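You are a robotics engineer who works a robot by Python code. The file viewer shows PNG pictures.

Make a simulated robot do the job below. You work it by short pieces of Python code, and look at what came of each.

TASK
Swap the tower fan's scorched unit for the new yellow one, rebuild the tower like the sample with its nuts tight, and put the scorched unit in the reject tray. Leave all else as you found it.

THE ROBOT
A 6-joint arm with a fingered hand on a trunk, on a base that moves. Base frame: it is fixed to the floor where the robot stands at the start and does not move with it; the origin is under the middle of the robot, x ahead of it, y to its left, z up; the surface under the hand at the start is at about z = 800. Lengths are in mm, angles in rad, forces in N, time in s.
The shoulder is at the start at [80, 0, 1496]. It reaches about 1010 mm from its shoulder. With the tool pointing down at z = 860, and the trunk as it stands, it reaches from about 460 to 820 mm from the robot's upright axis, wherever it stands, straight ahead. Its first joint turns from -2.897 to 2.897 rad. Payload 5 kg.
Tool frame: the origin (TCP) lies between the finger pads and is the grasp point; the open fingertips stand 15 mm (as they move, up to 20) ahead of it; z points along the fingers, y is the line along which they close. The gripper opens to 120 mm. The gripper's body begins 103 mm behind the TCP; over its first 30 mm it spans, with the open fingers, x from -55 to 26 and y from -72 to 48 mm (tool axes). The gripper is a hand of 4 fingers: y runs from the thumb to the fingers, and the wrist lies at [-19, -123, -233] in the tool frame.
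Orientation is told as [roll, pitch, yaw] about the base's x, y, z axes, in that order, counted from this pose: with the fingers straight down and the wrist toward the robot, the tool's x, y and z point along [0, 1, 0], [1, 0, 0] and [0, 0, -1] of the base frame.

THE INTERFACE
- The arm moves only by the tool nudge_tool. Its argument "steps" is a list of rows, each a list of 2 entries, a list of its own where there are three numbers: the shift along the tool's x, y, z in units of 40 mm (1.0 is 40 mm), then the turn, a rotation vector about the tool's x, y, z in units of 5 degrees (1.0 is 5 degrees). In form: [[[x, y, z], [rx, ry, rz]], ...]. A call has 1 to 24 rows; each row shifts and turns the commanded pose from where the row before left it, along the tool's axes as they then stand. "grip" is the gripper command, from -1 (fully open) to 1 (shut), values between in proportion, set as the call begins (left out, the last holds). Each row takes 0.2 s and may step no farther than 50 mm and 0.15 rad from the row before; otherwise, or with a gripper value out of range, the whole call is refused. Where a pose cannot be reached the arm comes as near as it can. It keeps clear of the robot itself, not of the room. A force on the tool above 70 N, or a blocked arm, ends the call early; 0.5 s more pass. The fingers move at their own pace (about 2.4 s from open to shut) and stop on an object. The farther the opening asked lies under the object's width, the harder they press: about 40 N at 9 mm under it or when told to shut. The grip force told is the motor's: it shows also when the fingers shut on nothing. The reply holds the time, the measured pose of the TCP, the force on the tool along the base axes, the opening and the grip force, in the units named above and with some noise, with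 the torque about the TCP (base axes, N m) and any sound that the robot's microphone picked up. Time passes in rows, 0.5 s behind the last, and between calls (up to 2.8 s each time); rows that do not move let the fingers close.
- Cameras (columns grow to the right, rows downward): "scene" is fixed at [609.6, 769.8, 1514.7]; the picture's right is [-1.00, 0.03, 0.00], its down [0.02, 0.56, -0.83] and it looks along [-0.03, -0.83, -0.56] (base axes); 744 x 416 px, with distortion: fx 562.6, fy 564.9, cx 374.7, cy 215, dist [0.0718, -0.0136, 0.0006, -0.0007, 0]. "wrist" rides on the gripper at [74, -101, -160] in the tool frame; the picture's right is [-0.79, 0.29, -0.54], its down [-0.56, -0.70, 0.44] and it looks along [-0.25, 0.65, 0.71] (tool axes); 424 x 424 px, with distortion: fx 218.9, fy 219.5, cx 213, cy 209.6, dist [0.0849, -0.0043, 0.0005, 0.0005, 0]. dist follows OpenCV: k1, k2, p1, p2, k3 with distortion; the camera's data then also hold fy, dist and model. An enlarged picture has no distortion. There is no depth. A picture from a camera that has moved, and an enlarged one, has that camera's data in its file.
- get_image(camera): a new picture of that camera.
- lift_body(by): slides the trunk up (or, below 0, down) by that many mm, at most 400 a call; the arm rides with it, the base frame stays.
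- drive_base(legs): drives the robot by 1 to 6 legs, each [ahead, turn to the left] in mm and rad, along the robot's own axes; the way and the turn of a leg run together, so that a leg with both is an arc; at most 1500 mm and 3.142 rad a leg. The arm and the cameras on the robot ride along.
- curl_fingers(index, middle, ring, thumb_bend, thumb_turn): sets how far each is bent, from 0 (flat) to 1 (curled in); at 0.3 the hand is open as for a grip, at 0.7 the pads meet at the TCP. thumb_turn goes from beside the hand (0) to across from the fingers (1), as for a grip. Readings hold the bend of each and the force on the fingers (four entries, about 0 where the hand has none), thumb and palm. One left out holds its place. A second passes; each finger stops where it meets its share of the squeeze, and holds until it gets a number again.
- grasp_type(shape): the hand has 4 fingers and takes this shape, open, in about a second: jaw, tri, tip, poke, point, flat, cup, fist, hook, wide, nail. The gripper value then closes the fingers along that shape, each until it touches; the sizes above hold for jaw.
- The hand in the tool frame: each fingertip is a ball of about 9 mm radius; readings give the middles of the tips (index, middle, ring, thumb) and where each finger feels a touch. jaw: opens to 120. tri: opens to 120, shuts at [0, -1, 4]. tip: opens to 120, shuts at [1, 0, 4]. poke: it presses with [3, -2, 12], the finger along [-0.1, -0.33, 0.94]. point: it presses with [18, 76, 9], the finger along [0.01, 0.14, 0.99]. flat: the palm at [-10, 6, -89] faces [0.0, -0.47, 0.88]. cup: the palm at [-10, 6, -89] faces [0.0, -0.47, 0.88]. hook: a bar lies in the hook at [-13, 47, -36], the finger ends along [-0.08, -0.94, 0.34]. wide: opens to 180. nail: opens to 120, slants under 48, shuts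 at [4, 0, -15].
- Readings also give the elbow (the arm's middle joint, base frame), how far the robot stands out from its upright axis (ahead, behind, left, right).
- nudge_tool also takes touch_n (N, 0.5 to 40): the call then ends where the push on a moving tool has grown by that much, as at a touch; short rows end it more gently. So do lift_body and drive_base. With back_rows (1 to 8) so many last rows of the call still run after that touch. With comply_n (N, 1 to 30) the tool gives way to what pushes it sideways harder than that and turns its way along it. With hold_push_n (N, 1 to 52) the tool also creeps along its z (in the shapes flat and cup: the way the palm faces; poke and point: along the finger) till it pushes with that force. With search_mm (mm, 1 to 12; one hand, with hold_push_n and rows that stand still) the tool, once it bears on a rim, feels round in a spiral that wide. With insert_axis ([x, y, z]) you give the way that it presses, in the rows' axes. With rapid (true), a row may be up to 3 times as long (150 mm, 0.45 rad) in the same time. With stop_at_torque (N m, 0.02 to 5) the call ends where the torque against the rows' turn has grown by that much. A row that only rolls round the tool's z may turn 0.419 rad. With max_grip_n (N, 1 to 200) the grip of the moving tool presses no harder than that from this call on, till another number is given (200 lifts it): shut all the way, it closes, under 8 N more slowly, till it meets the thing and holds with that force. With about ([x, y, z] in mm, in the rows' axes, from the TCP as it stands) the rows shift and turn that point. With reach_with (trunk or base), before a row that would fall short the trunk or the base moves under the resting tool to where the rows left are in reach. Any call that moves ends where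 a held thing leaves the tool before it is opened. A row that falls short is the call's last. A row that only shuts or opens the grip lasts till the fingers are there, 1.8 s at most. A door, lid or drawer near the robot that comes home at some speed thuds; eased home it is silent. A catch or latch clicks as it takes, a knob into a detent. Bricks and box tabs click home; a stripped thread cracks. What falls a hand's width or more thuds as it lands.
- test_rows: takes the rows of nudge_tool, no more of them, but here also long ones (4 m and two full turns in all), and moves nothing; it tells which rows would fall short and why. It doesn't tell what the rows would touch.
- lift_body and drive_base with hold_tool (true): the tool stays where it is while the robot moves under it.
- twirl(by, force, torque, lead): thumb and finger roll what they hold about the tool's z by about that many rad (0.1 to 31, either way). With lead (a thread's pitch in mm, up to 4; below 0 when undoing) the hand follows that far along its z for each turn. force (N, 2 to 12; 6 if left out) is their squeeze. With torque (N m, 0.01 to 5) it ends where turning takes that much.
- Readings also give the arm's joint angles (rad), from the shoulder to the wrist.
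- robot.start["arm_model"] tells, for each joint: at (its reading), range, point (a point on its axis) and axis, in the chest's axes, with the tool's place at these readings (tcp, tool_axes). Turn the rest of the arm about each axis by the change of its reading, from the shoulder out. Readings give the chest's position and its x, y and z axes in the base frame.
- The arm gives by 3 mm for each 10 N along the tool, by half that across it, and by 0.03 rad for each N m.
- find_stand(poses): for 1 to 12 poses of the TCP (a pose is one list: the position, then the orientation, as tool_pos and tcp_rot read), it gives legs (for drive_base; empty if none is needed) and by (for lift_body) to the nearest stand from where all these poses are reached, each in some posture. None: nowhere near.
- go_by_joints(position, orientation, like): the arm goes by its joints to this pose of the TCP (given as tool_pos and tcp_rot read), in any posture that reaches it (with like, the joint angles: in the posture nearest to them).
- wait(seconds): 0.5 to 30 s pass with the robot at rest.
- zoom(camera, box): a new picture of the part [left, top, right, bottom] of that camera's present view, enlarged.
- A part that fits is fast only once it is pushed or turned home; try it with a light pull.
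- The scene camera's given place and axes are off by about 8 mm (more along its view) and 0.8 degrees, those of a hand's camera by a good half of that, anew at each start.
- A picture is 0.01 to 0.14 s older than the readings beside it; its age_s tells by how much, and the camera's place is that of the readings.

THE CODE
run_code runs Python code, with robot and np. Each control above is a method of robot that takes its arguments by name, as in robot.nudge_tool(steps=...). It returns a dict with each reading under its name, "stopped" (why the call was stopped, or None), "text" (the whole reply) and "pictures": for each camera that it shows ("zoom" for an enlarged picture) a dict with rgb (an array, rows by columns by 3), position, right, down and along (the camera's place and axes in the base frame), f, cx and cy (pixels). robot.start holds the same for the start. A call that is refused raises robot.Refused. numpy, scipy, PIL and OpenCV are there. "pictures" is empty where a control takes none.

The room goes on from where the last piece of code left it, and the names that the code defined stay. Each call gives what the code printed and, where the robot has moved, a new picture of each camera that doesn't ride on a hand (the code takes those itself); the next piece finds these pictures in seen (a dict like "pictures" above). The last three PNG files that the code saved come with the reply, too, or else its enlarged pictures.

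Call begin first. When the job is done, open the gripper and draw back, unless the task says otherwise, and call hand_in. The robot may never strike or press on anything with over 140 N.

Request:
begin()

```text
The code runs in /workdir/runs/start0.
time_s: 0.0
tool_pos: [689.2, -191.1, 1127.5]
tcp_rot: [0.0, -0.001, 0.001]
ft_force: [0.4, 0.7, -0.2]
wrist_torque: [0.02, 0.02, 0.03]
width: 119.6
finger_force: 0.0
shape: jaw
bend: [0.3, 0.3, 0.3, 0.3, 0.97]
finger forces: [0.0, 0.0, 0.1, 0.1, 0.0, 0.0]
fingertips: [[7.3, 68.3, 4.1], [-13.8, 68.9, 5.9], [-36.0, 69.2, 0.5], [0.4, -68.8, 1.5]]
joint angles: [0.407, 0.548, 0.0, 1.728, 0.241, -1.669, -0.307]
elbow: [303.5, -96.4, 1168.8]
trunk travel left (down, up): [-775.0, 65.0]
robot x, y, heading: [-0.5, -1.1, -0.0]
stands out: [781.0, 296.0, 338.0, 338.0]
chest position: [0.4, -0.1, 1495.5]
chest axes: [[1.0, 0.0, -0.0001], [0.0, 1.0, 0.0001], [0.0001, -0.0001, 1.0]]
at 0 s; pictures: scene
```

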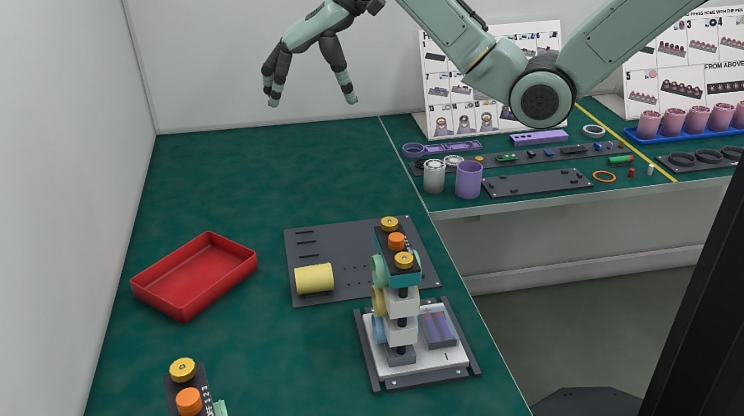

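```python
import numpy as np, cv2
from PIL import Image
print(robot.start.keys())
print(robot.start['arm_model'])
def save(p,name):
    Image.fromarray(np.asarray(p['rgb']).astype(np.uint8)).save(name)
r=robot.zoom(camera='scene',box=[320,200,500,400]); p=r['pictures']['zoom']; save(p,'a.png'); print({k:v for k,v in p.items() if k!='rgb'}, p['rgb'].shape)
r=robot.zoom(camera='scene',box=[130,330,280,416]); save(r['pictures']['zoom'],'b.png')
r=robot.get_image(camera='wrist'); p=r['pictures']['wrist']; save(p,'c.png'); print({k:v for k,v in p.items() if k!='rgb'})
print(r.keys())
```

```text
dict_keys(['stopped', 'text', 'time_s', 'tool_pos', 'tcp_rot', 'ft_force', 'wrist_torque', 'width', 'finger_force', 'shape', 'bend', 'finger forces', 'fingertips', 'joint angles', 'elbow', 'trunk travel left (down, up)', 'robot x, y, heading', 'stands out', 'chest position', 'chest axes', 'pictures', 'arm_model'])
{'at': [0.40701, 0.54873, 0.0, 1.72823, 0.24155, -1.66888, -0.30735], 'range': [[-2.86234, 2.86234], [-1.15192, 2.16421], [0.0, 0.0], [0.03491, 2.56563], [-2.86234, 2.86234], [-2.00713, 2.00713], [-3.00197, 3.00197]], 'point': [[79.8, 0.1, 105.1], [79.9, 0.1, 0.1], [138.4, -25.1, -104.1], [305.2, -97.1, -327.0], [404.3, -139.8, -285.9], [565.7, -209.4, -135.9], [607.9, -209.4, -191.8]], 'axis': [[0.0001, -0.0001, -1.0], [-0.3959, -0.9183, 0.0], [0.0, 0.0, 0.0], [-0.3959, -0.9183, 0.0], [0.6985, -0.3011, 0.6491], [-0.2419, -0.9531, -0.1819], [0.6017, -0.0003, -0.7987]], 'slides': [False, False, False, False, False, False, False], 'tcp': [688.6, -190.0, -368.9], 'tool_axes': [[0.0002, 1.0, -0.0002], [1.0, -0.0002, -0.0001], [-0.0001, -0.0002, -1.0]]}
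{'position': array([ 609.6,  769.8, 1514.7]), 'right': array([-0.9994,  0.0347,  0.    ]), 'down': array([ 0.0194,  0.5567, -0.8305]), 'along': array([-0.0289, -0.83  , -0.5571]), 'f': 1186.7, 'cx': 297.8, 'cy': 31.3, 'age_s': 0.115} (417, 744, 3)
{'position': array([ 585.1, -117. , 1288.1]), 'right': array([ 0.2892, -0.7888,  0.5423]), 'down': array([-0.6996, -0.5608, -0.4428]), 'along': array([ 0.6534, -0.2513, -0.714 ]), 'f': 218.9, 'cx': 213.0, 'cy': 209.6, 'fy': 219.5, 'dist': array([ 0.0849, -0.0043,  0.0005,  0.0005,  0.    ]), 'model': 'radial', 'age_s': 0.099}
dict_keys(['stopped', 'text', 'taken', 'pictures'])
at 0 s; pictures: a.png, b.png, c.png
```

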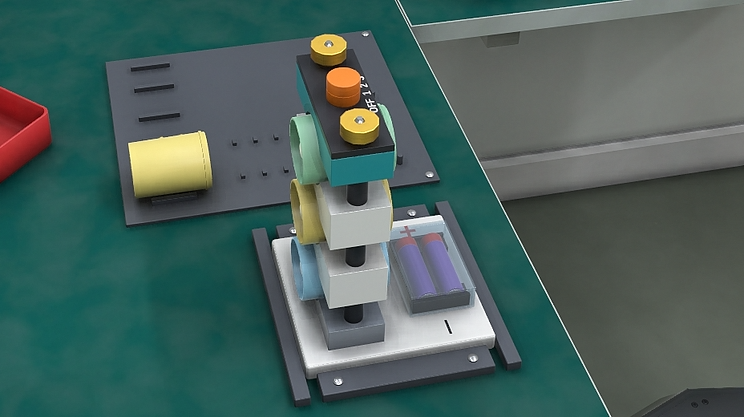

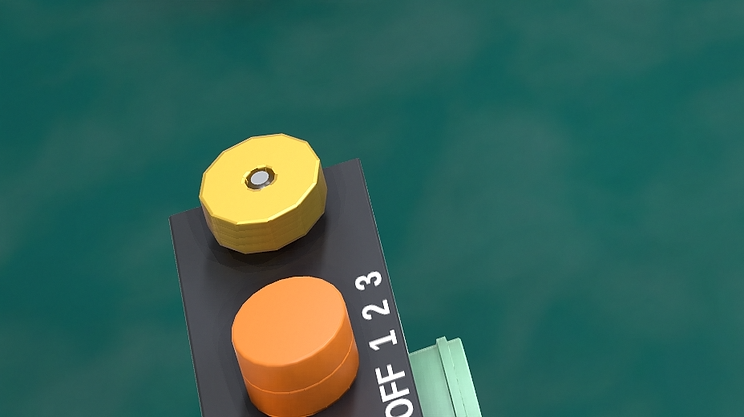

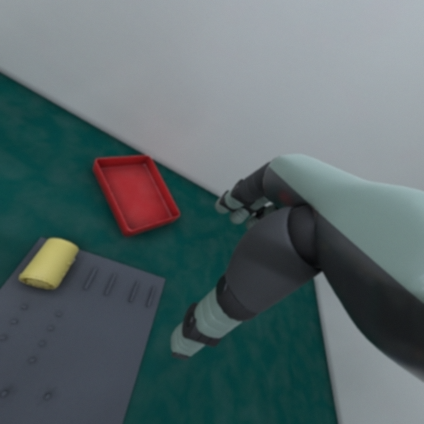

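```python
from scipy.spatial.transform import Rotation as Rot
def ray(p,u,v):
    if 'dist' in p:
        K=np.array([[p['f'],0,p['cx']],[0,p.get('fy',p['f']),p['cy']],[0,0,1]])
        x,y=cv2.undistortPoints(np.array([[[u,v]]],float),K,np.array(p['dist'],float))[0,0]
    else:
        x=(u-p['cx'])/p['f']; y=(v-p['cy'])/p['f']
    d=x*np.array(p['right'])+y*np.array(p['down'])+np.array(p['along'])
    return np.array(p['position'],float), d/np.linalg.norm(d)
def onz(p,u,v,z):
    o,d=ray(p,u,v); return o+d*(z-o[2])/d[2]
def proj(p,X):
    X=np.array(X,float)-p['position']
    c=np.array([X@p['right'],X@p['down'],X@p['along']])
    x,y=c[0]/c[2],c[1]/c[2]
    if 'dist' in p:
        k1,k2,p1,p2,k3=p['dist']; r2=x*x+y*y; s=1+k1*r2+k2*r2*r2+k3*r2**3
        x,y=x*s+2*p1*x*y+p2*(r2+2*x*x), y*s+p1*(r2+2*y*y)+2*p2*x*y
    return np.array([p['cx']+p['f']*x,p['cy']+p.get('fy',p['f'])*y])
def tri(obs):
    A=np.zeros((3,3));b=np.zeros(3)
    for p,u,v in obs:
        o,d=ray(p,u,v);M=np.eye(3)-np.outer(d,d);A+=M;b+=M@o
    X=np.linalg.solve(A,b)
    return X,[np.round(proj(p,X)-[u,v],1) for p,u,v in obs]
def zm(cam,box,name):
    p=robot.zoom(camera=cam,box=box)['pictures']['zoom']; save(p,name); return p
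S0=robot.start['pictures']['scene']
for n,uv in dict(tray=(195,275),yellow=(314,285),matTL=(284,230),matTR=(409,215),matBL=(293,307),baseBL=(380,381),baseBR=(468,362)).items(): print(n,onz(S0,*uv,800).round())
z1=zm('scene',[350,205,450,300],'a.png')
z2=zm('scene',[345,280,485,400],'b.png')
z3=zm('scene',[275,205,400,315],'c.png')
```

```text
tray [931. -98. 800.]
yellow [697. -59. 800.]
matTL [ 773. -243.  800.]
matTR [ 494. -292.  800.]
matBL [732.   0. 800.]
baseBL [580. 173. 800.]
baseBR [435. 140. 800.]
at 0 s; pictures: a.png, b.png, c.png
```

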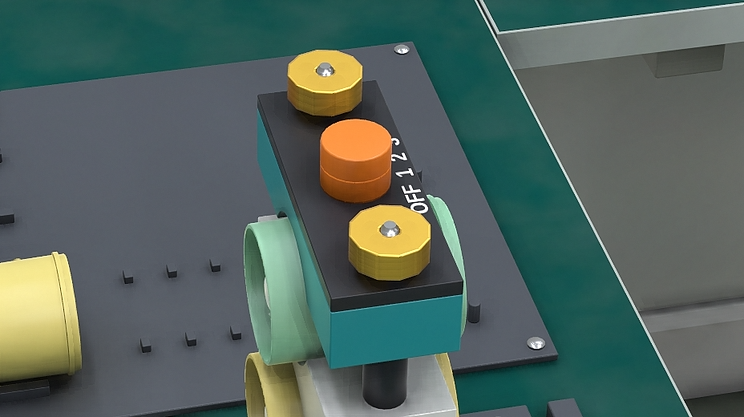

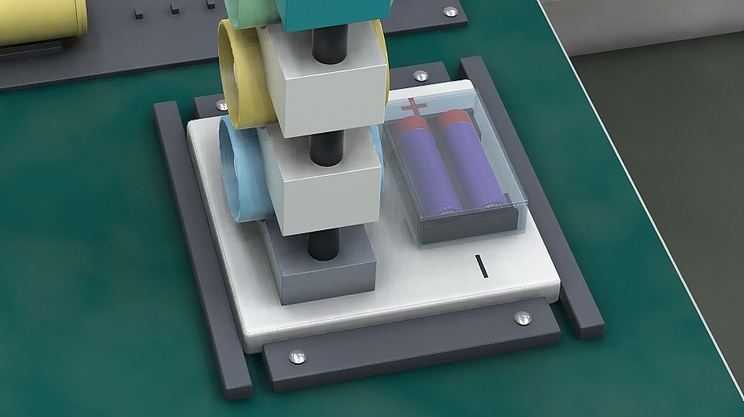

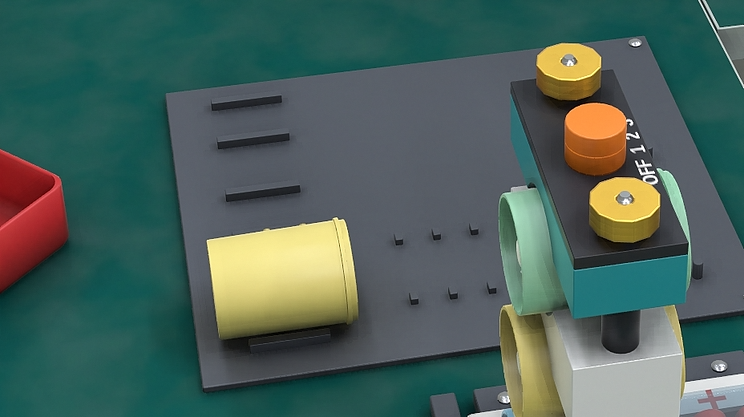

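```python
z4=zm('scene',[400,10,620,150],'a.png')
z5=zm('scene',[390,110,680,220],'b.png')
z6=zm('scene',[600,0,744,130],'c.png')
```

```text
at 0 s; pictures: a.png, b.png, c.png
```

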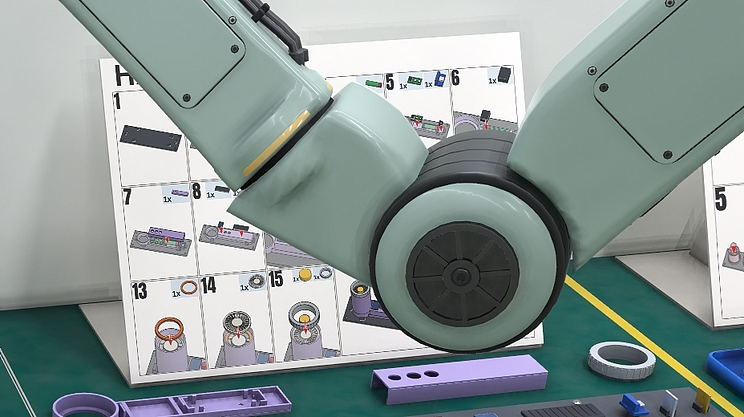

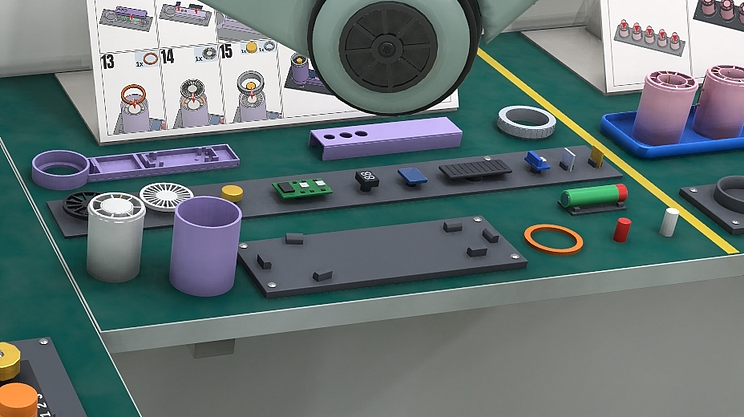

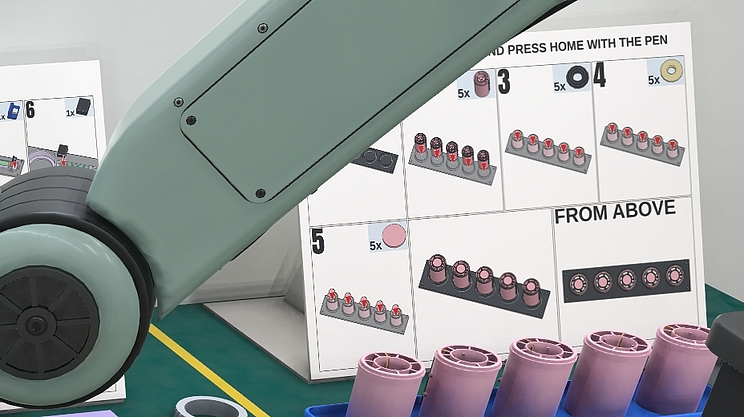

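```python
import time
R0=np.array([[0,1,0],[1,0,0],[0,0,-1]],float).T
def RR(rpy): return Rot.from_euler('xyz',rpy).as_matrix()@R0
def RPY(R): return Rot.from_matrix(R@R0.T).as_euler('xyz')
ST={'last':robot.start}
def upd(r):
    if 'tool_pos' in r: ST['last']=r
    return r
def pose():
    r=ST['last']; return np.array(r['tool_pos'],float),RR(r['tcp_rot'])
def show(r,full=False):
    print('t',r['time_s'],'pos',r['tool_pos'],'rot',r['tcp_rot'],'F',r['ft_force'],'T',r['wrist_torque'],'w',r['width'],'gf',r['finger_force'],'stop',r['stopped'])
    if full: print(r['text'])
def mkrows(p0,Ra,p1,Rb,step=30,astep=0.1,n=None):
    rv=Rot.from_matrix(Ra.T@Rb).as_rotvec()
    if n is None: n=max(1,int(np.ceil(max(np.linalg.norm(p1-p0)/step,np.linalg.norm(rv)/astep))))
    rows=[];R=Ra.copy()
    for i in range(n):
        d=R.T@((p1-p0)/n)
        rows.append([(d/40).tolist(),(rv/n/np.radians(5)).tolist()])
        R=R@Rot.from_rotvec(rv/n).as_matrix()
    return rows
ZR=[[0,0,0],[0,0,0]]
def goto(p1,rot=None,step=30,astep=0.1,quiet=False,**kw):
    p0,Ra=pose(); p1=np.array(p1,float)
    Rb=Ra if rot is None else (RR(rot) if np.ndim(rot)==1 else rot)
    rows=mkrows(p0,Ra,p1,Rb,step,astep)
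    for i in range(0,len(rows),24):
        r=upd(robot.nudge_tool(steps=rows[i:i+24],**kw))
        if r['stopped']: break
    if not quiet: show(r)
    return r
def test(p1,rot):
    p0,Ra=pose(); Rb=RR(rot) if np.ndim(rot)==1 else rot
    print(robot.test_rows(steps=mkrows(p0,Ra,np.array(p1,float),Rb,n=8))['text'])
def wimg(name=None,s=2):
    p=robot.get_image(camera='wrist')['pictures']['wrist']
    if name: Image.fromarray(p['rgb']).resize((424*s,424*s),Image.BICUBIC).save(name)
    return p
test([520,100,1180],[0,0,0])
```

```text
would fall short: row 7, 8 (row 7: joint 5 at its end (1 is at the shoulder); short by 18.0 mm and 0.0 rad; the last pose is in reach with the trunk moved by 50.0 mm; with reach_with the robot looks for a place from which the rows are in reach)
fingertips at the last pose, as now bent (base frame): [[588.0, 109.0, 1176.0], [589.0, 87.0, 1175.0], [589.0, 65.0, 1180.0], [451.0, 101.0, 1178.0]]
at 0 s; pictures: scene
```

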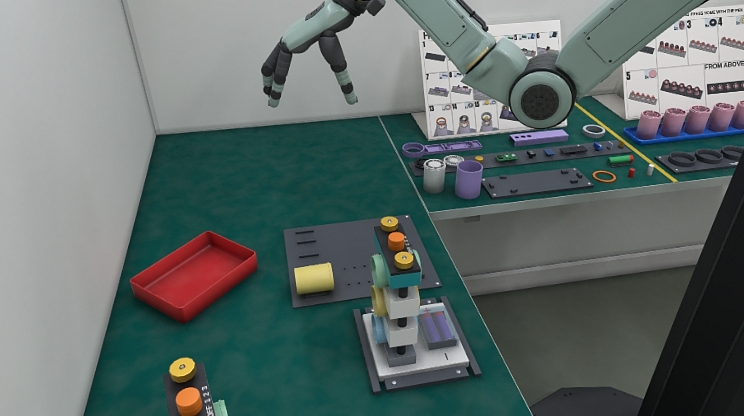

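```python
test([570,90,1135],[0,0,0])
r=goto([570,90,1135],[0,0,0]); print(r['joint angles'],r['elbow'])
W1=wimg('a.png')
```

```text
every row is in reach
fingertips at the last pose, as now bent (base frame): [[638.0, 99.0, 1130.0], [639.0, 77.0, 1129.0], [639.0, 55.0, 1134.0], [501.0, 91.0, 1132.0]]
t 2.9 pos [570.4, 90.0, 1134.0] rot [0.0, -0.001, 0.001] F [-0.4, -0.1, 0.2] T [0.01, 0.0, -0.02] w 119.7 gf 0.1 stop None
[-0.195, 0.267, 0.0, 2.253, -0.124, -1.881, 0.119] [217.9, 27.3, 1113.8]
at 3 s; pictures: scene, a.png
```

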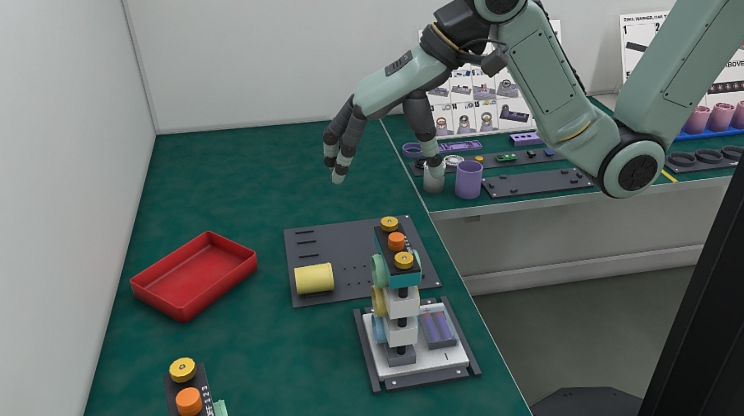

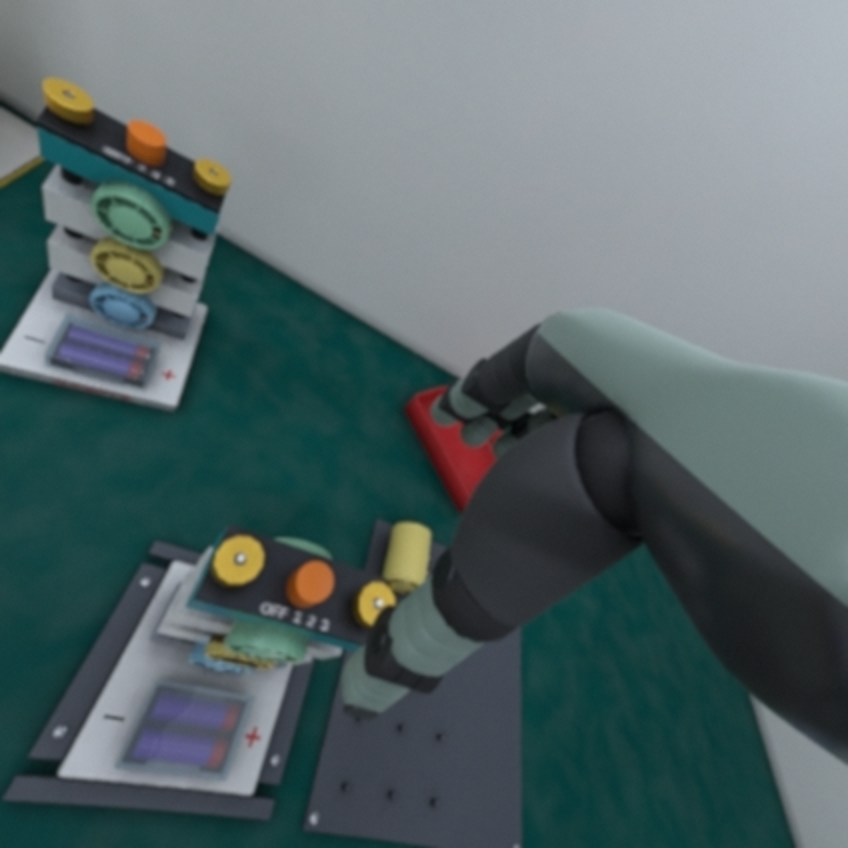

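```python
Z1=zm('wrist',[0,30,130,210],'a.png')
Z2=zm('wrist',[70,250,220,400],'b.png')
Z3=zm('wrist',[20,75,115,170],'c.png')
print({k:v for k,v in Z1.items() if k!='rgb'})
```

```text
{'position': array([ 468.4,  164.5, 1294.5]), 'right': array([ 0.288 , -0.7896,  0.5419]), 'down': array([-0.7017, -0.559 , -0.4416]), 'along': array([ 0.6516, -0.253 , -0.7151]), 'f': 546.9, 'cx': 504.6, 'cy': 422.9, 'age_s': 0.094}
at 3 s; pictures: a.png, b.png, c.png
```

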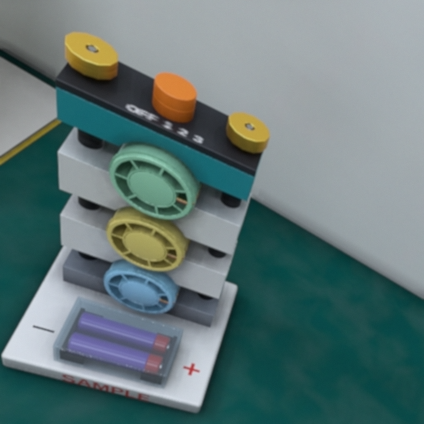

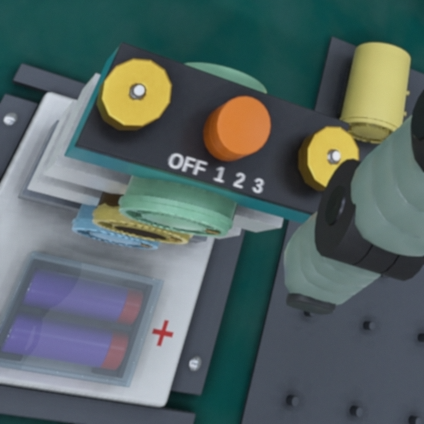

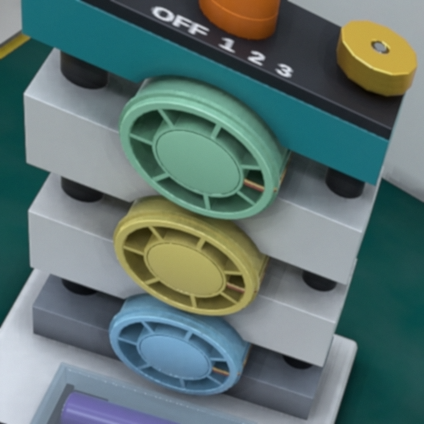

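```python
print(tri([(z1,325,68),(Z2,334,157)]))
print(tri([(z1,389,228),(Z2,138,91)]))
print(tri([(z1,356,139),(Z2,244,122)]))
print(tri([(z2,297,357),(Z2,9,119)]))
print(tri([(z2,421,75),(Z2,195,364)]))
test([600,250,1140],[0,0,0.7])
```

```text
(array([ 562.17535442,   51.1815835 , 1021.87149889]), [array([-0.5, -0.3]), array([-0.6,  0.4])])
(array([ 547.30745444,  139.82005704, 1020.04376639]), [array([-3.1, -1.4]), array([-2.6,  2.1])])
(array([ 555.11815247,   96.28652836, 1024.15966592]), [array([-2.9, -1.6]), array([-2.4,  2. ])])
(array([559.73768537, 179.47213019, 803.00759772]), [array([-1.1, -0.3]), array([-0.9,  0.6])])
(array([483.90648466,   1.45332266, 806.7829109 ]), [array([-1.1, -0.3]), array([-0.9,  1. ])])
every row is in reach
fingertips at the last pose, as now bent (base frame): [[647.0, 301.0, 1136.0], [662.0, 285.0, 1135.0], [676.0, 268.0, 1140.0], [547.0, 207.0, 1138.0]]
at 3 s; pictures: scene
```

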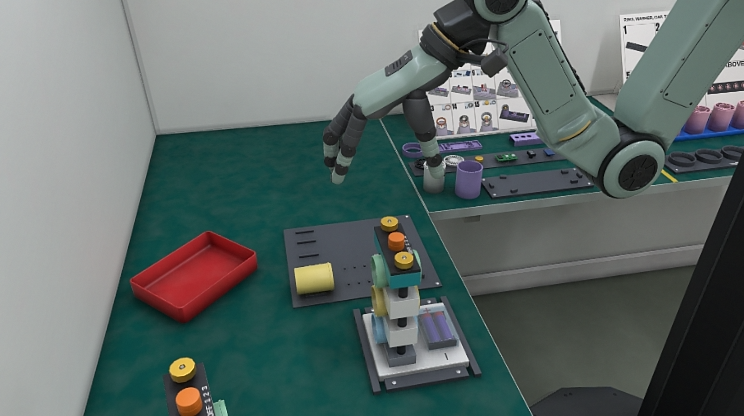

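```python
r=goto([600,250,1140],[0,0,0.7]); print(r['joint angles'],r['elbow'])
W2=wimg('a.png')
```

```text
t 4.8 pos [599.4, 251.5, 1140.7] rot [0.0, 0.002, 0.695] F [0.9, -0.7, 0.9] T [0.05, 0.01, 0.02] w 119.7 gf 0.1 stop None
[-0.347, 0.447, 0.0, 1.969, 0.211, -1.796, -0.234] [279.7, 72.5, 1143.7]
at 5 s; pictures: scene, a.png
```

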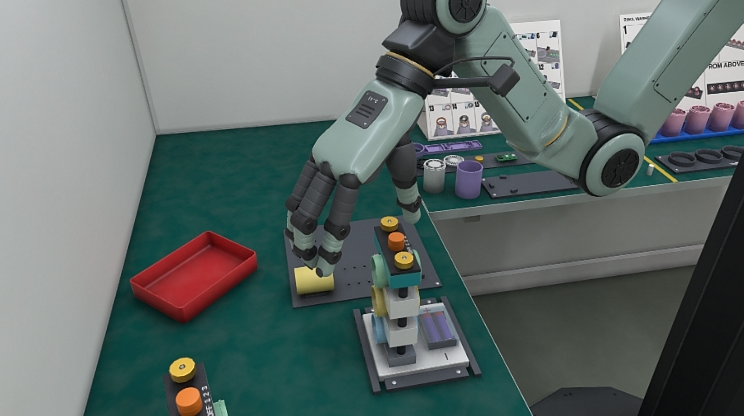

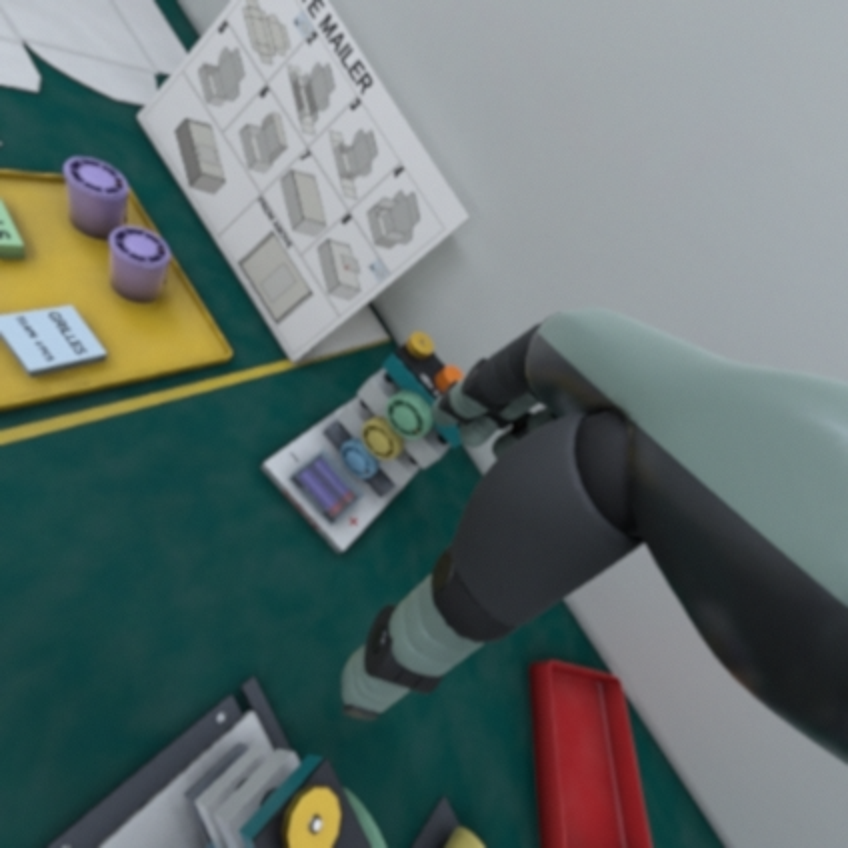

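```python
print(onz(S0,430,212,800),onz(S0,533,416,800))
r=goto([580,0,1135],[0,0,0.166])
test([450,-60,1000],[0,-0.5,0.3])
test([470,-80,960],[0,-0.5,0.4])
test([470,-80,960],[0,-0.3,0.4])
```

```text
[ 445.1252535  -302.92020479  800.        ] [357.241436  243.2876895 800.       ]
t 7.2 pos [579.8, -0.5, 1132.1] rot [0.0, 0.005, 0.171] F [-0.6, -0.4, -0.6] T [-0.06, 0.03, -0.02] w 119.7 gf 0.1 stop None
would fall short: row 7, 8 (row 7: the arm would meet the robot's body; short by 25.0 mm and 0.07 rad; the last pose is in reach with the trunk moved by -150.0 mm; with reach_with the robot looks for a place from which the rows are in reach)
fingertips at the last pose, as now bent (base frame): [[508.0, -33.0, 1032.0], [516.0, -54.0, 1031.0], [520.0, -76.0, 1036.0], [395.0, -76.0, 967.0]]
every row is in reach
fingertips at the last pose, as now bent (base frame): [[526.0, -48.0, 992.0], [535.0, -67.0, 991.0], [542.0, -89.0, 996.0], [417.0, -102.0, 927.0]]
every row is in reach
fingertips at the last pose, as now bent (base frame): [[530.0, -46.0, 979.0], [540.0, -66.0, 978.0], [547.0, -87.0, 983.0], [412.0, -104.0, 940.0]]
at 7 s; pictures: scene
```

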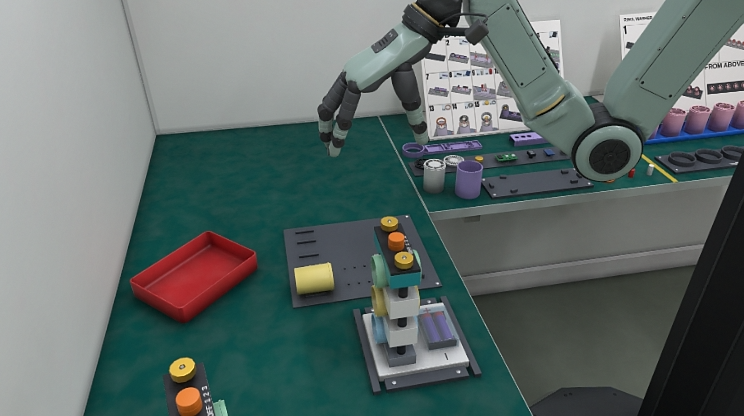

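```python
r=goto([560,-90,1100],[0,-0.1,0.3])
r=goto([480,-80,950],[0,-0.45,0.4]); print(r['joint angles'],r['elbow'])
W3=wimg('a.png')
```

```text
t 8.5 pos [561.5, -90.9, 1102.1] rot [0.005, -0.105, 0.292] F [0.6, 0.9, 0.6] T [0.02, 0.0, -0.01] w 119.7 gf 0.0 stop None
t 10.1 pos [479.6, -79.3, 948.6] rot [-0.004, -0.447, 0.405] F [-0.1, 0.0, 0.1] T [0.01, -0.06, -0.01] w 119.8 gf 0.1 stop None
[0.698, -0.253, 0.0, 1.976, 0.995, -1.234, -1.206] [28.7, 42.6, 1093.2]
at 10 s; pictures: scene, a.png
```

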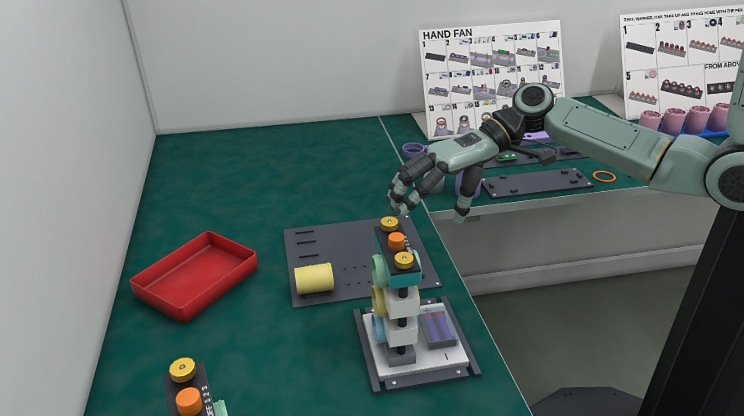

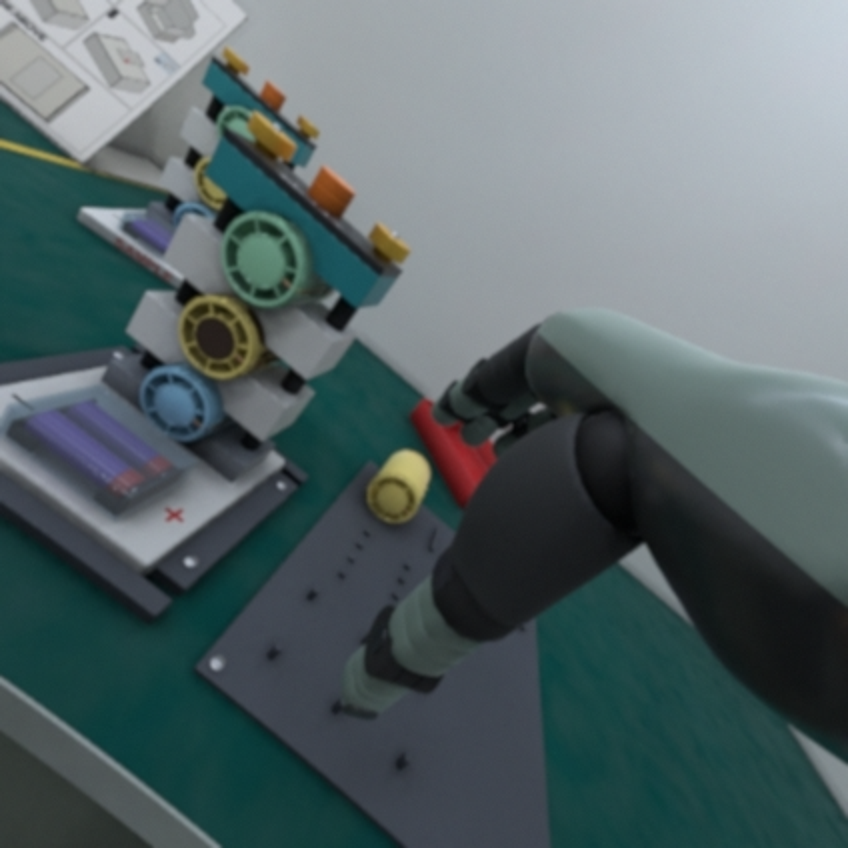

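```python
Z4=zm('wrist',[40,50,220,250],'a.png')
Z5=zm('wrist',[85,100,185,200],'b.png')
Z6=zm('wrist',[165,210,235,280],'c.png')
def up(n,s=2):
    im=Image.open(n); im.resize((im.width*s,im.height*s),Image.BICUBIC).save(n)
for n in 'abc': up(n+'.png')
```

```text
at 10 s; pictures: a.png, b.png, c.png
```

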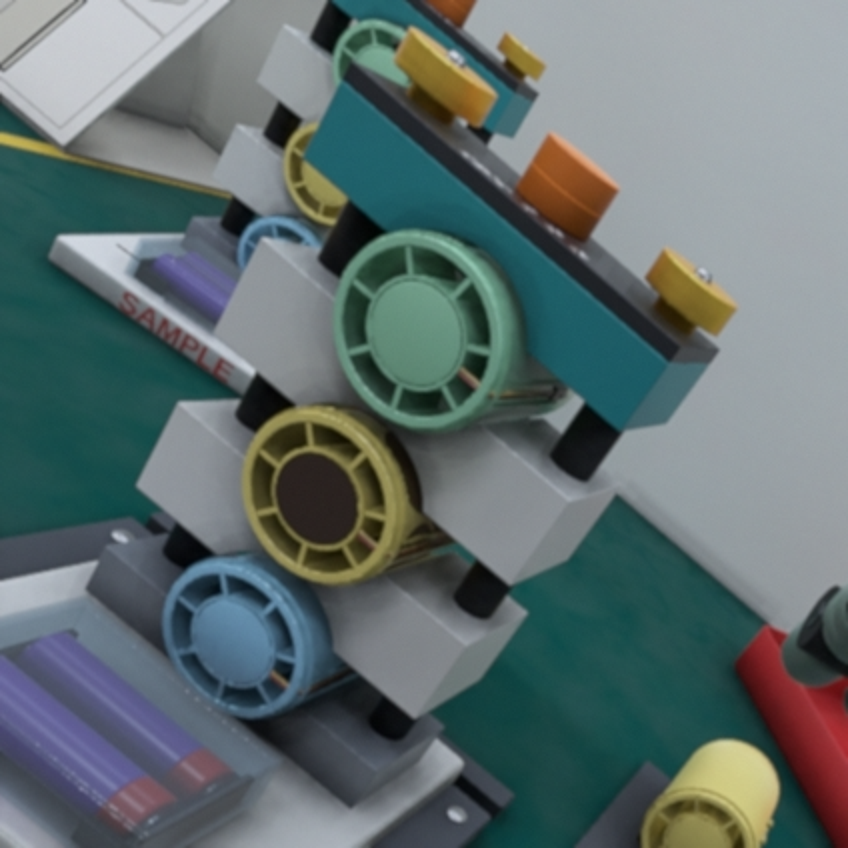

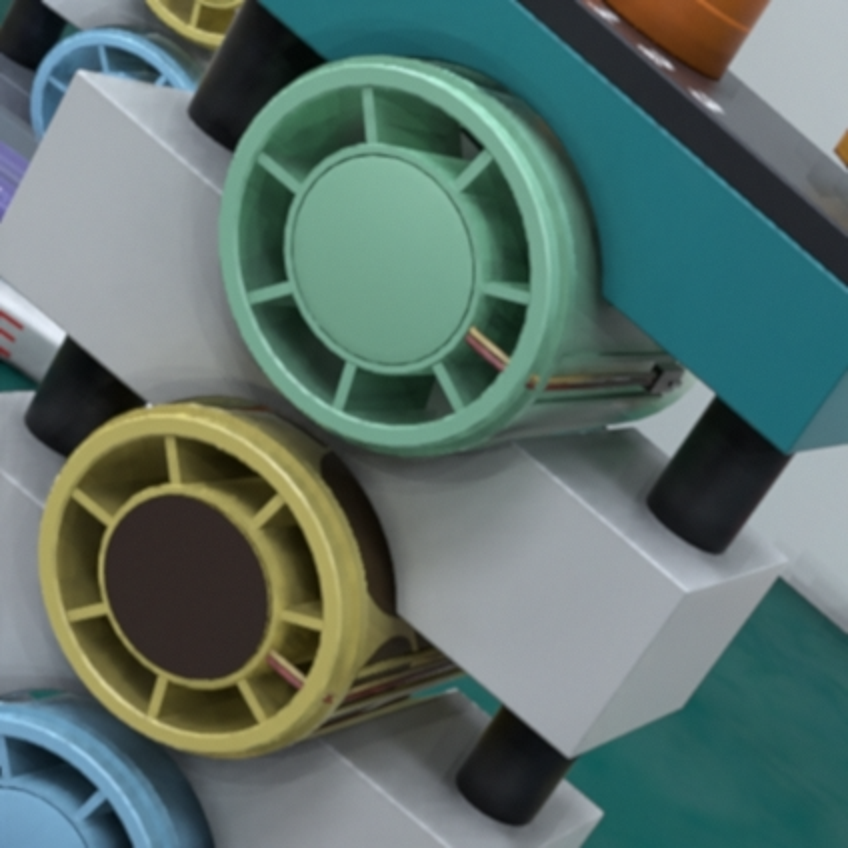

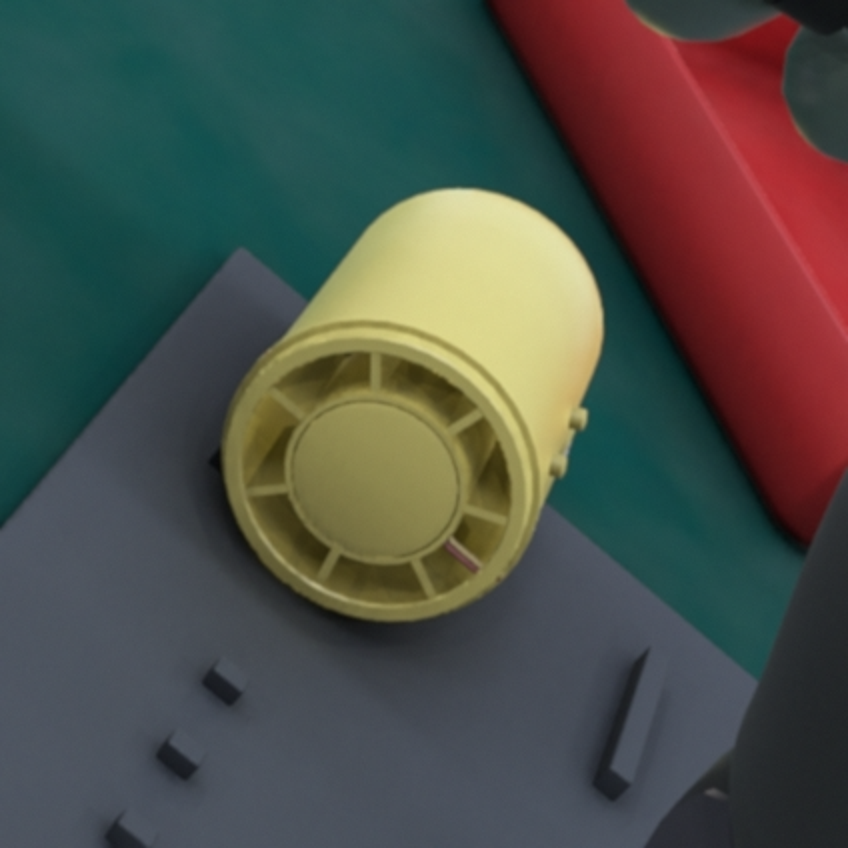

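```python
Z7=zm('wrist',[90,220,290,420],'a.png'); up('a.png')
r=goto([520,-200,960],[0,0,0.166]); print(r['joint angles'],r['elbow'])
W4=wimg('b.png')
```

```text
t 11.8 pos [521.1, -198.2, 962.4] rot [0.004, 0.0, 0.166] F [-0.6, -0.3, 0.2] T [-0.02, -0.03, 0.04] w 119.8 gf 0.1 stop None
[0.639, 0.091, 0.0, 1.895, 0.45, -1.515, -0.719] [143.6, -42.7, 1093.5]
at 12 s; pictures: scene, a.png, b.png
```

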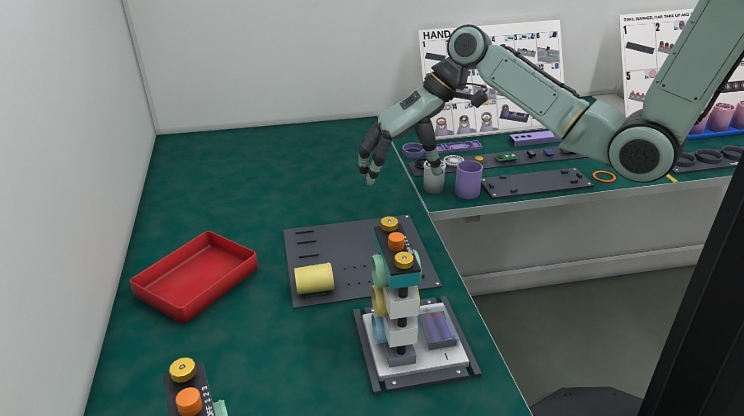

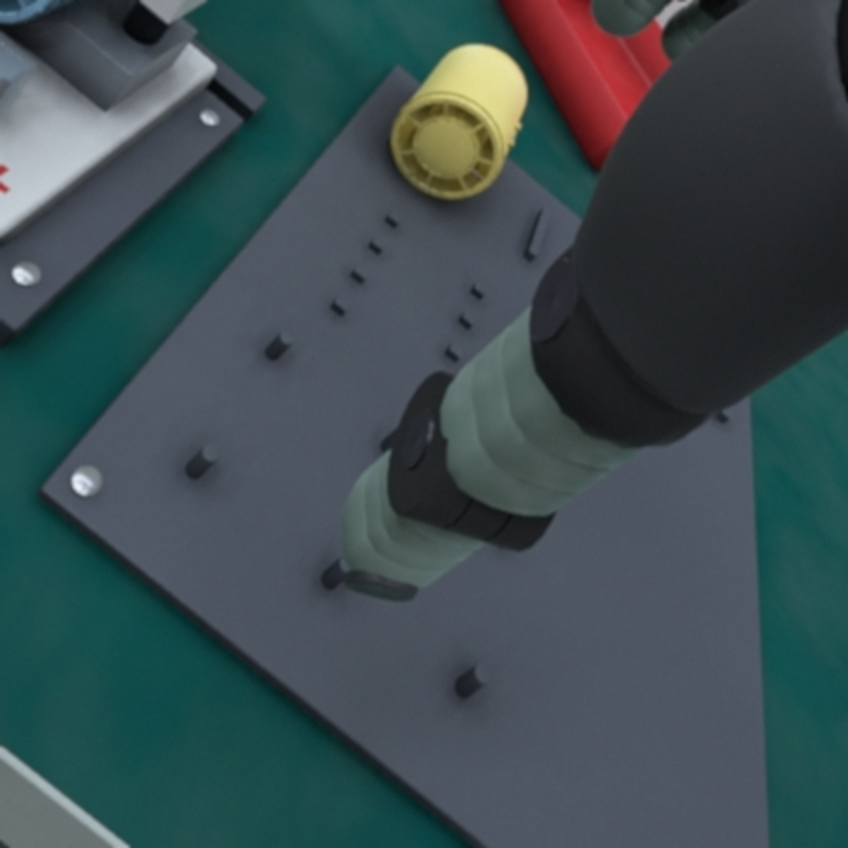

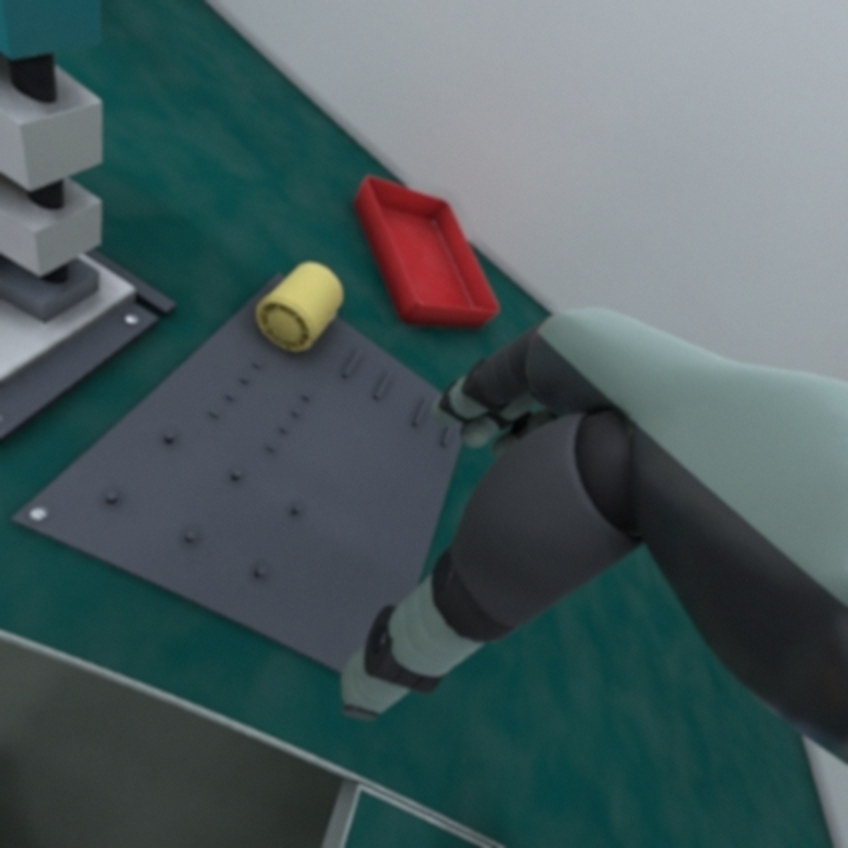

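```python
FE={'rodR':np.array([562.2,51.2,1021.]),'rodL':np.array([547.3,139.8,1020.5]),
 's1':onz(z2,297,357,807),'s2':onz(z2,523,317,807),'s3':onz(z2,421,75,807),'s4':onz(z2,222,105,807),
 'm1':onz(z1,536,343,805),'m2':onz(z1,402,49,805),'plus':onz(Z2,162,333,812),
 'splus':tri([(Z1,191,369),(W2,353/2,521/2)])[0]}
for k,v in FE.items(): print(k,v.round(1))
def zat(cam,ref,X,h=35):
    u,v=proj(ref,X); H,W=ref['rgb'].shape[:2]
    if (np.array(X)-ref['position'])@ref['along']<30 or not(8<u<W-8 and 8<v<H-8): return None
    hh=h; hw=h*W/H
    l=min(max(0,u-hw),W-2*hw); t=min(max(0,v-hh),H-2*hh)
    return robot.zoom(camera=cam,box=[float(l),float(t),float(l+2*hw),float(t+2*hh)])['pictures']['zoom']
VIEWS=[]
def collect(cam='wrist'):
    ref=robot.get_image(camera=cam)['pictures'][cam]
    d={}
    for k,X in FE.items():
        z=zat(cam,ref,X)
        if z is not None: d[k]=z
    VIEWS.append((cam,d,ref)); return len(VIEWS)-1
def sheet(idx,name,marks=None,c=70):
    rows=[]
    for i in idx:
        cam,d,_=VIEWS[i]; row=[]
        for k in FE:
            t=np.zeros((2*c,2*c,3),np.uint8)
            if k in d:
                u,v=proj(d[k],FE[k]); im=d[k]['rgb'].copy()
                if marks and (i,k) in marks:
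                    cv2.drawMarker(im,tuple(int(round(a)) for a in marks[(i,k)]),(255,0,255),cv2.MARKER_CROSS,14,1)
                t=cv2.getRectSubPix(im,(2*c,2*c),(float(u),float(v)))
            cv2.putText(t,f'{i}{k}',(2,12),0,0.45,(255,255,0),1)
            row.append(t)
        rows.append(np.hstack(row))
    Image.fromarray(np.vstack(rows)).save(name)
collect('scene'); collect()
goto([540,-80,1090],[0,0,0.5]); collect()
goto([570,60,1120],[0,0,0.166]); collect()
goto([580,120,1110],[0,0.15,-0.5]); collect()
sheet(range(5),'a.png')
```

```text
rodR [ 562.2   51.2 1021. ]
rodL [ 547.3  139.8 1020.5]
s1 [559.5 183.  807. ]
s2 [455.4 163.9 807. ]
s3 [483.3   2.  807. ]
s4 [587.8  20.8 807. ]
m1 [461.1 -49.9 805. ]
m2 [ 500.6 -280.4  805. ]
plus [491.8  30.6 812. ]
splus [754.5 295.4 789.9]
t 13.5 pos [540.1, -82.3, 1089.5] rot [-0.006, -0.004, 0.5] F [-0.6, -0.5, 1.1] T [-0.04, 0.03, -0.03] w 119.8 gf 0.1 stop None
t 15.0 pos [569.5, 62.1, 1119.5] rot [0.001, 0.009, 0.163] F [0.3, 0.1, -0.5] T [0.0, -0.04, 0.0] w 119.8 gf 0.1 stop None
t 16.9 pos [579.9, 117.2, 1110.0] rot [0.009, 0.137, -0.469] F [0.0, -0.4, -0.8] T [-0.01, 0.04, 0.01] w 119.8 gf 0.1 stop None
at 17 s; pictures: scene, a.png
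```

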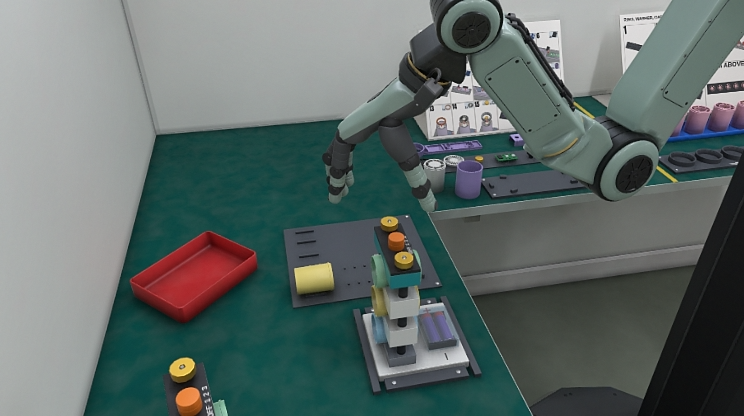

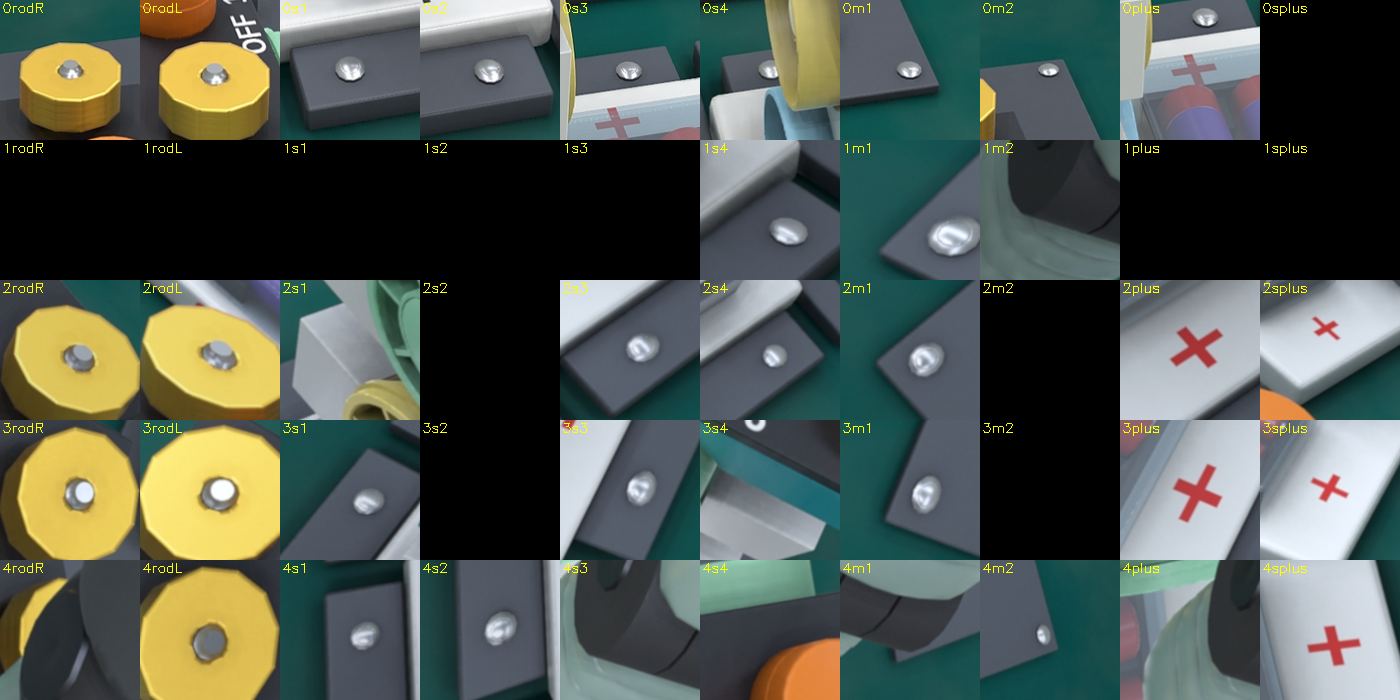

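```python
def settle(s=0.6):
    return upd(robot.wait(seconds=s))
show(settle()); collect()
goto([600,60,1130],[0,0,0.9]); show(settle()); collect()
goto([600,0,1120],[0.3,0,0.4]); show(settle()); collect()
goto([560,-90,1100],[0,-0.1,0.3]);
goto([490,-70,970],[0,-0.35,0.4]); show(settle()); collect()
goto([540,-150,940],[0,0.1,0.5]); show(settle()); collect()
sheet(range(5,10),'a.png')
```

```text
t 17.5 pos [580.0, 117.4, 1109.9] rot [0.009, 0.137, -0.469] F [0.4, 1.0, 0.9] T [-0.01, 0.01, 0.02] w 119.8 gf 0.0 stop None
t 20.7 pos [599.2, 57.9, 1128.3] rot [0.001, -0.004, 0.901] F [-0.3, 0.1, -0.3] T [-0.01, -0.02, -0.01] w 119.8 gf 0.3 stop None
t 21.3 pos [599.0, 58.2, 1128.4] rot [0.0, -0.003, 0.898] F [-0.8, -0.4, 0.2] T [-0.02, -0.01, 0.04] w 119.8 gf 0.2 stop None
t 23.1 pos [600.8, 2.1, 1121.5] rot [0.295, 0.002, 0.403] F [0.0, -0.4, -0.2] T [0.0, 0.0, -0.02] w 119.8 gf 0.1 stop None
t 23.7 pos [600.9, 1.9, 1121.6] rot [0.293, 0.002, 0.403] F [0.6, 0.5, 0.4] T [0.01, 0.01, 0.02] w 119.8 gf 0.1 stop None
t 25.0 pos [560.2, -91.2, 1100.2] rot [0.002, -0.098, 0.301] F [0.5, -0.5, -0.6] T [-0.01, -0.01, -0.04] w 119.8 gf 0.1 stop None
t 26.5 pos [488.9, -68.7, 969.5] rot [0.003, -0.355, 0.391] F [-1.3, 0.8, 0.5] T [0.0, 0.0, -0.02] w 119.8 gf 0.1 stop None
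t 27.1 pos [489.1, -68.6, 969.6] rot [0.004, -0.354, 0.393] F [0.3, 0.0, -0.4] T [0.02, 0.0, 0.02] w 119.8 gf 0.1 stop None
t 28.6 pos [540.6, -150.3, 938.3] rot [0.003, 0.108, 0.51] F [-0.6, 0.7, -0.3] T [-0.02, 0.01, 0.0] w 119.8 gf 0.0 stop None
t 29.2 pos [540.2, -149.9, 938.6] rot [0.002, 0.104, 0.509] F [-0.6, 0.5, 0.4] T [0.02, 0.02, 0.02] w 119.8 gf 0.0 stop None
at 29 s; pictures: scene, a.png
```

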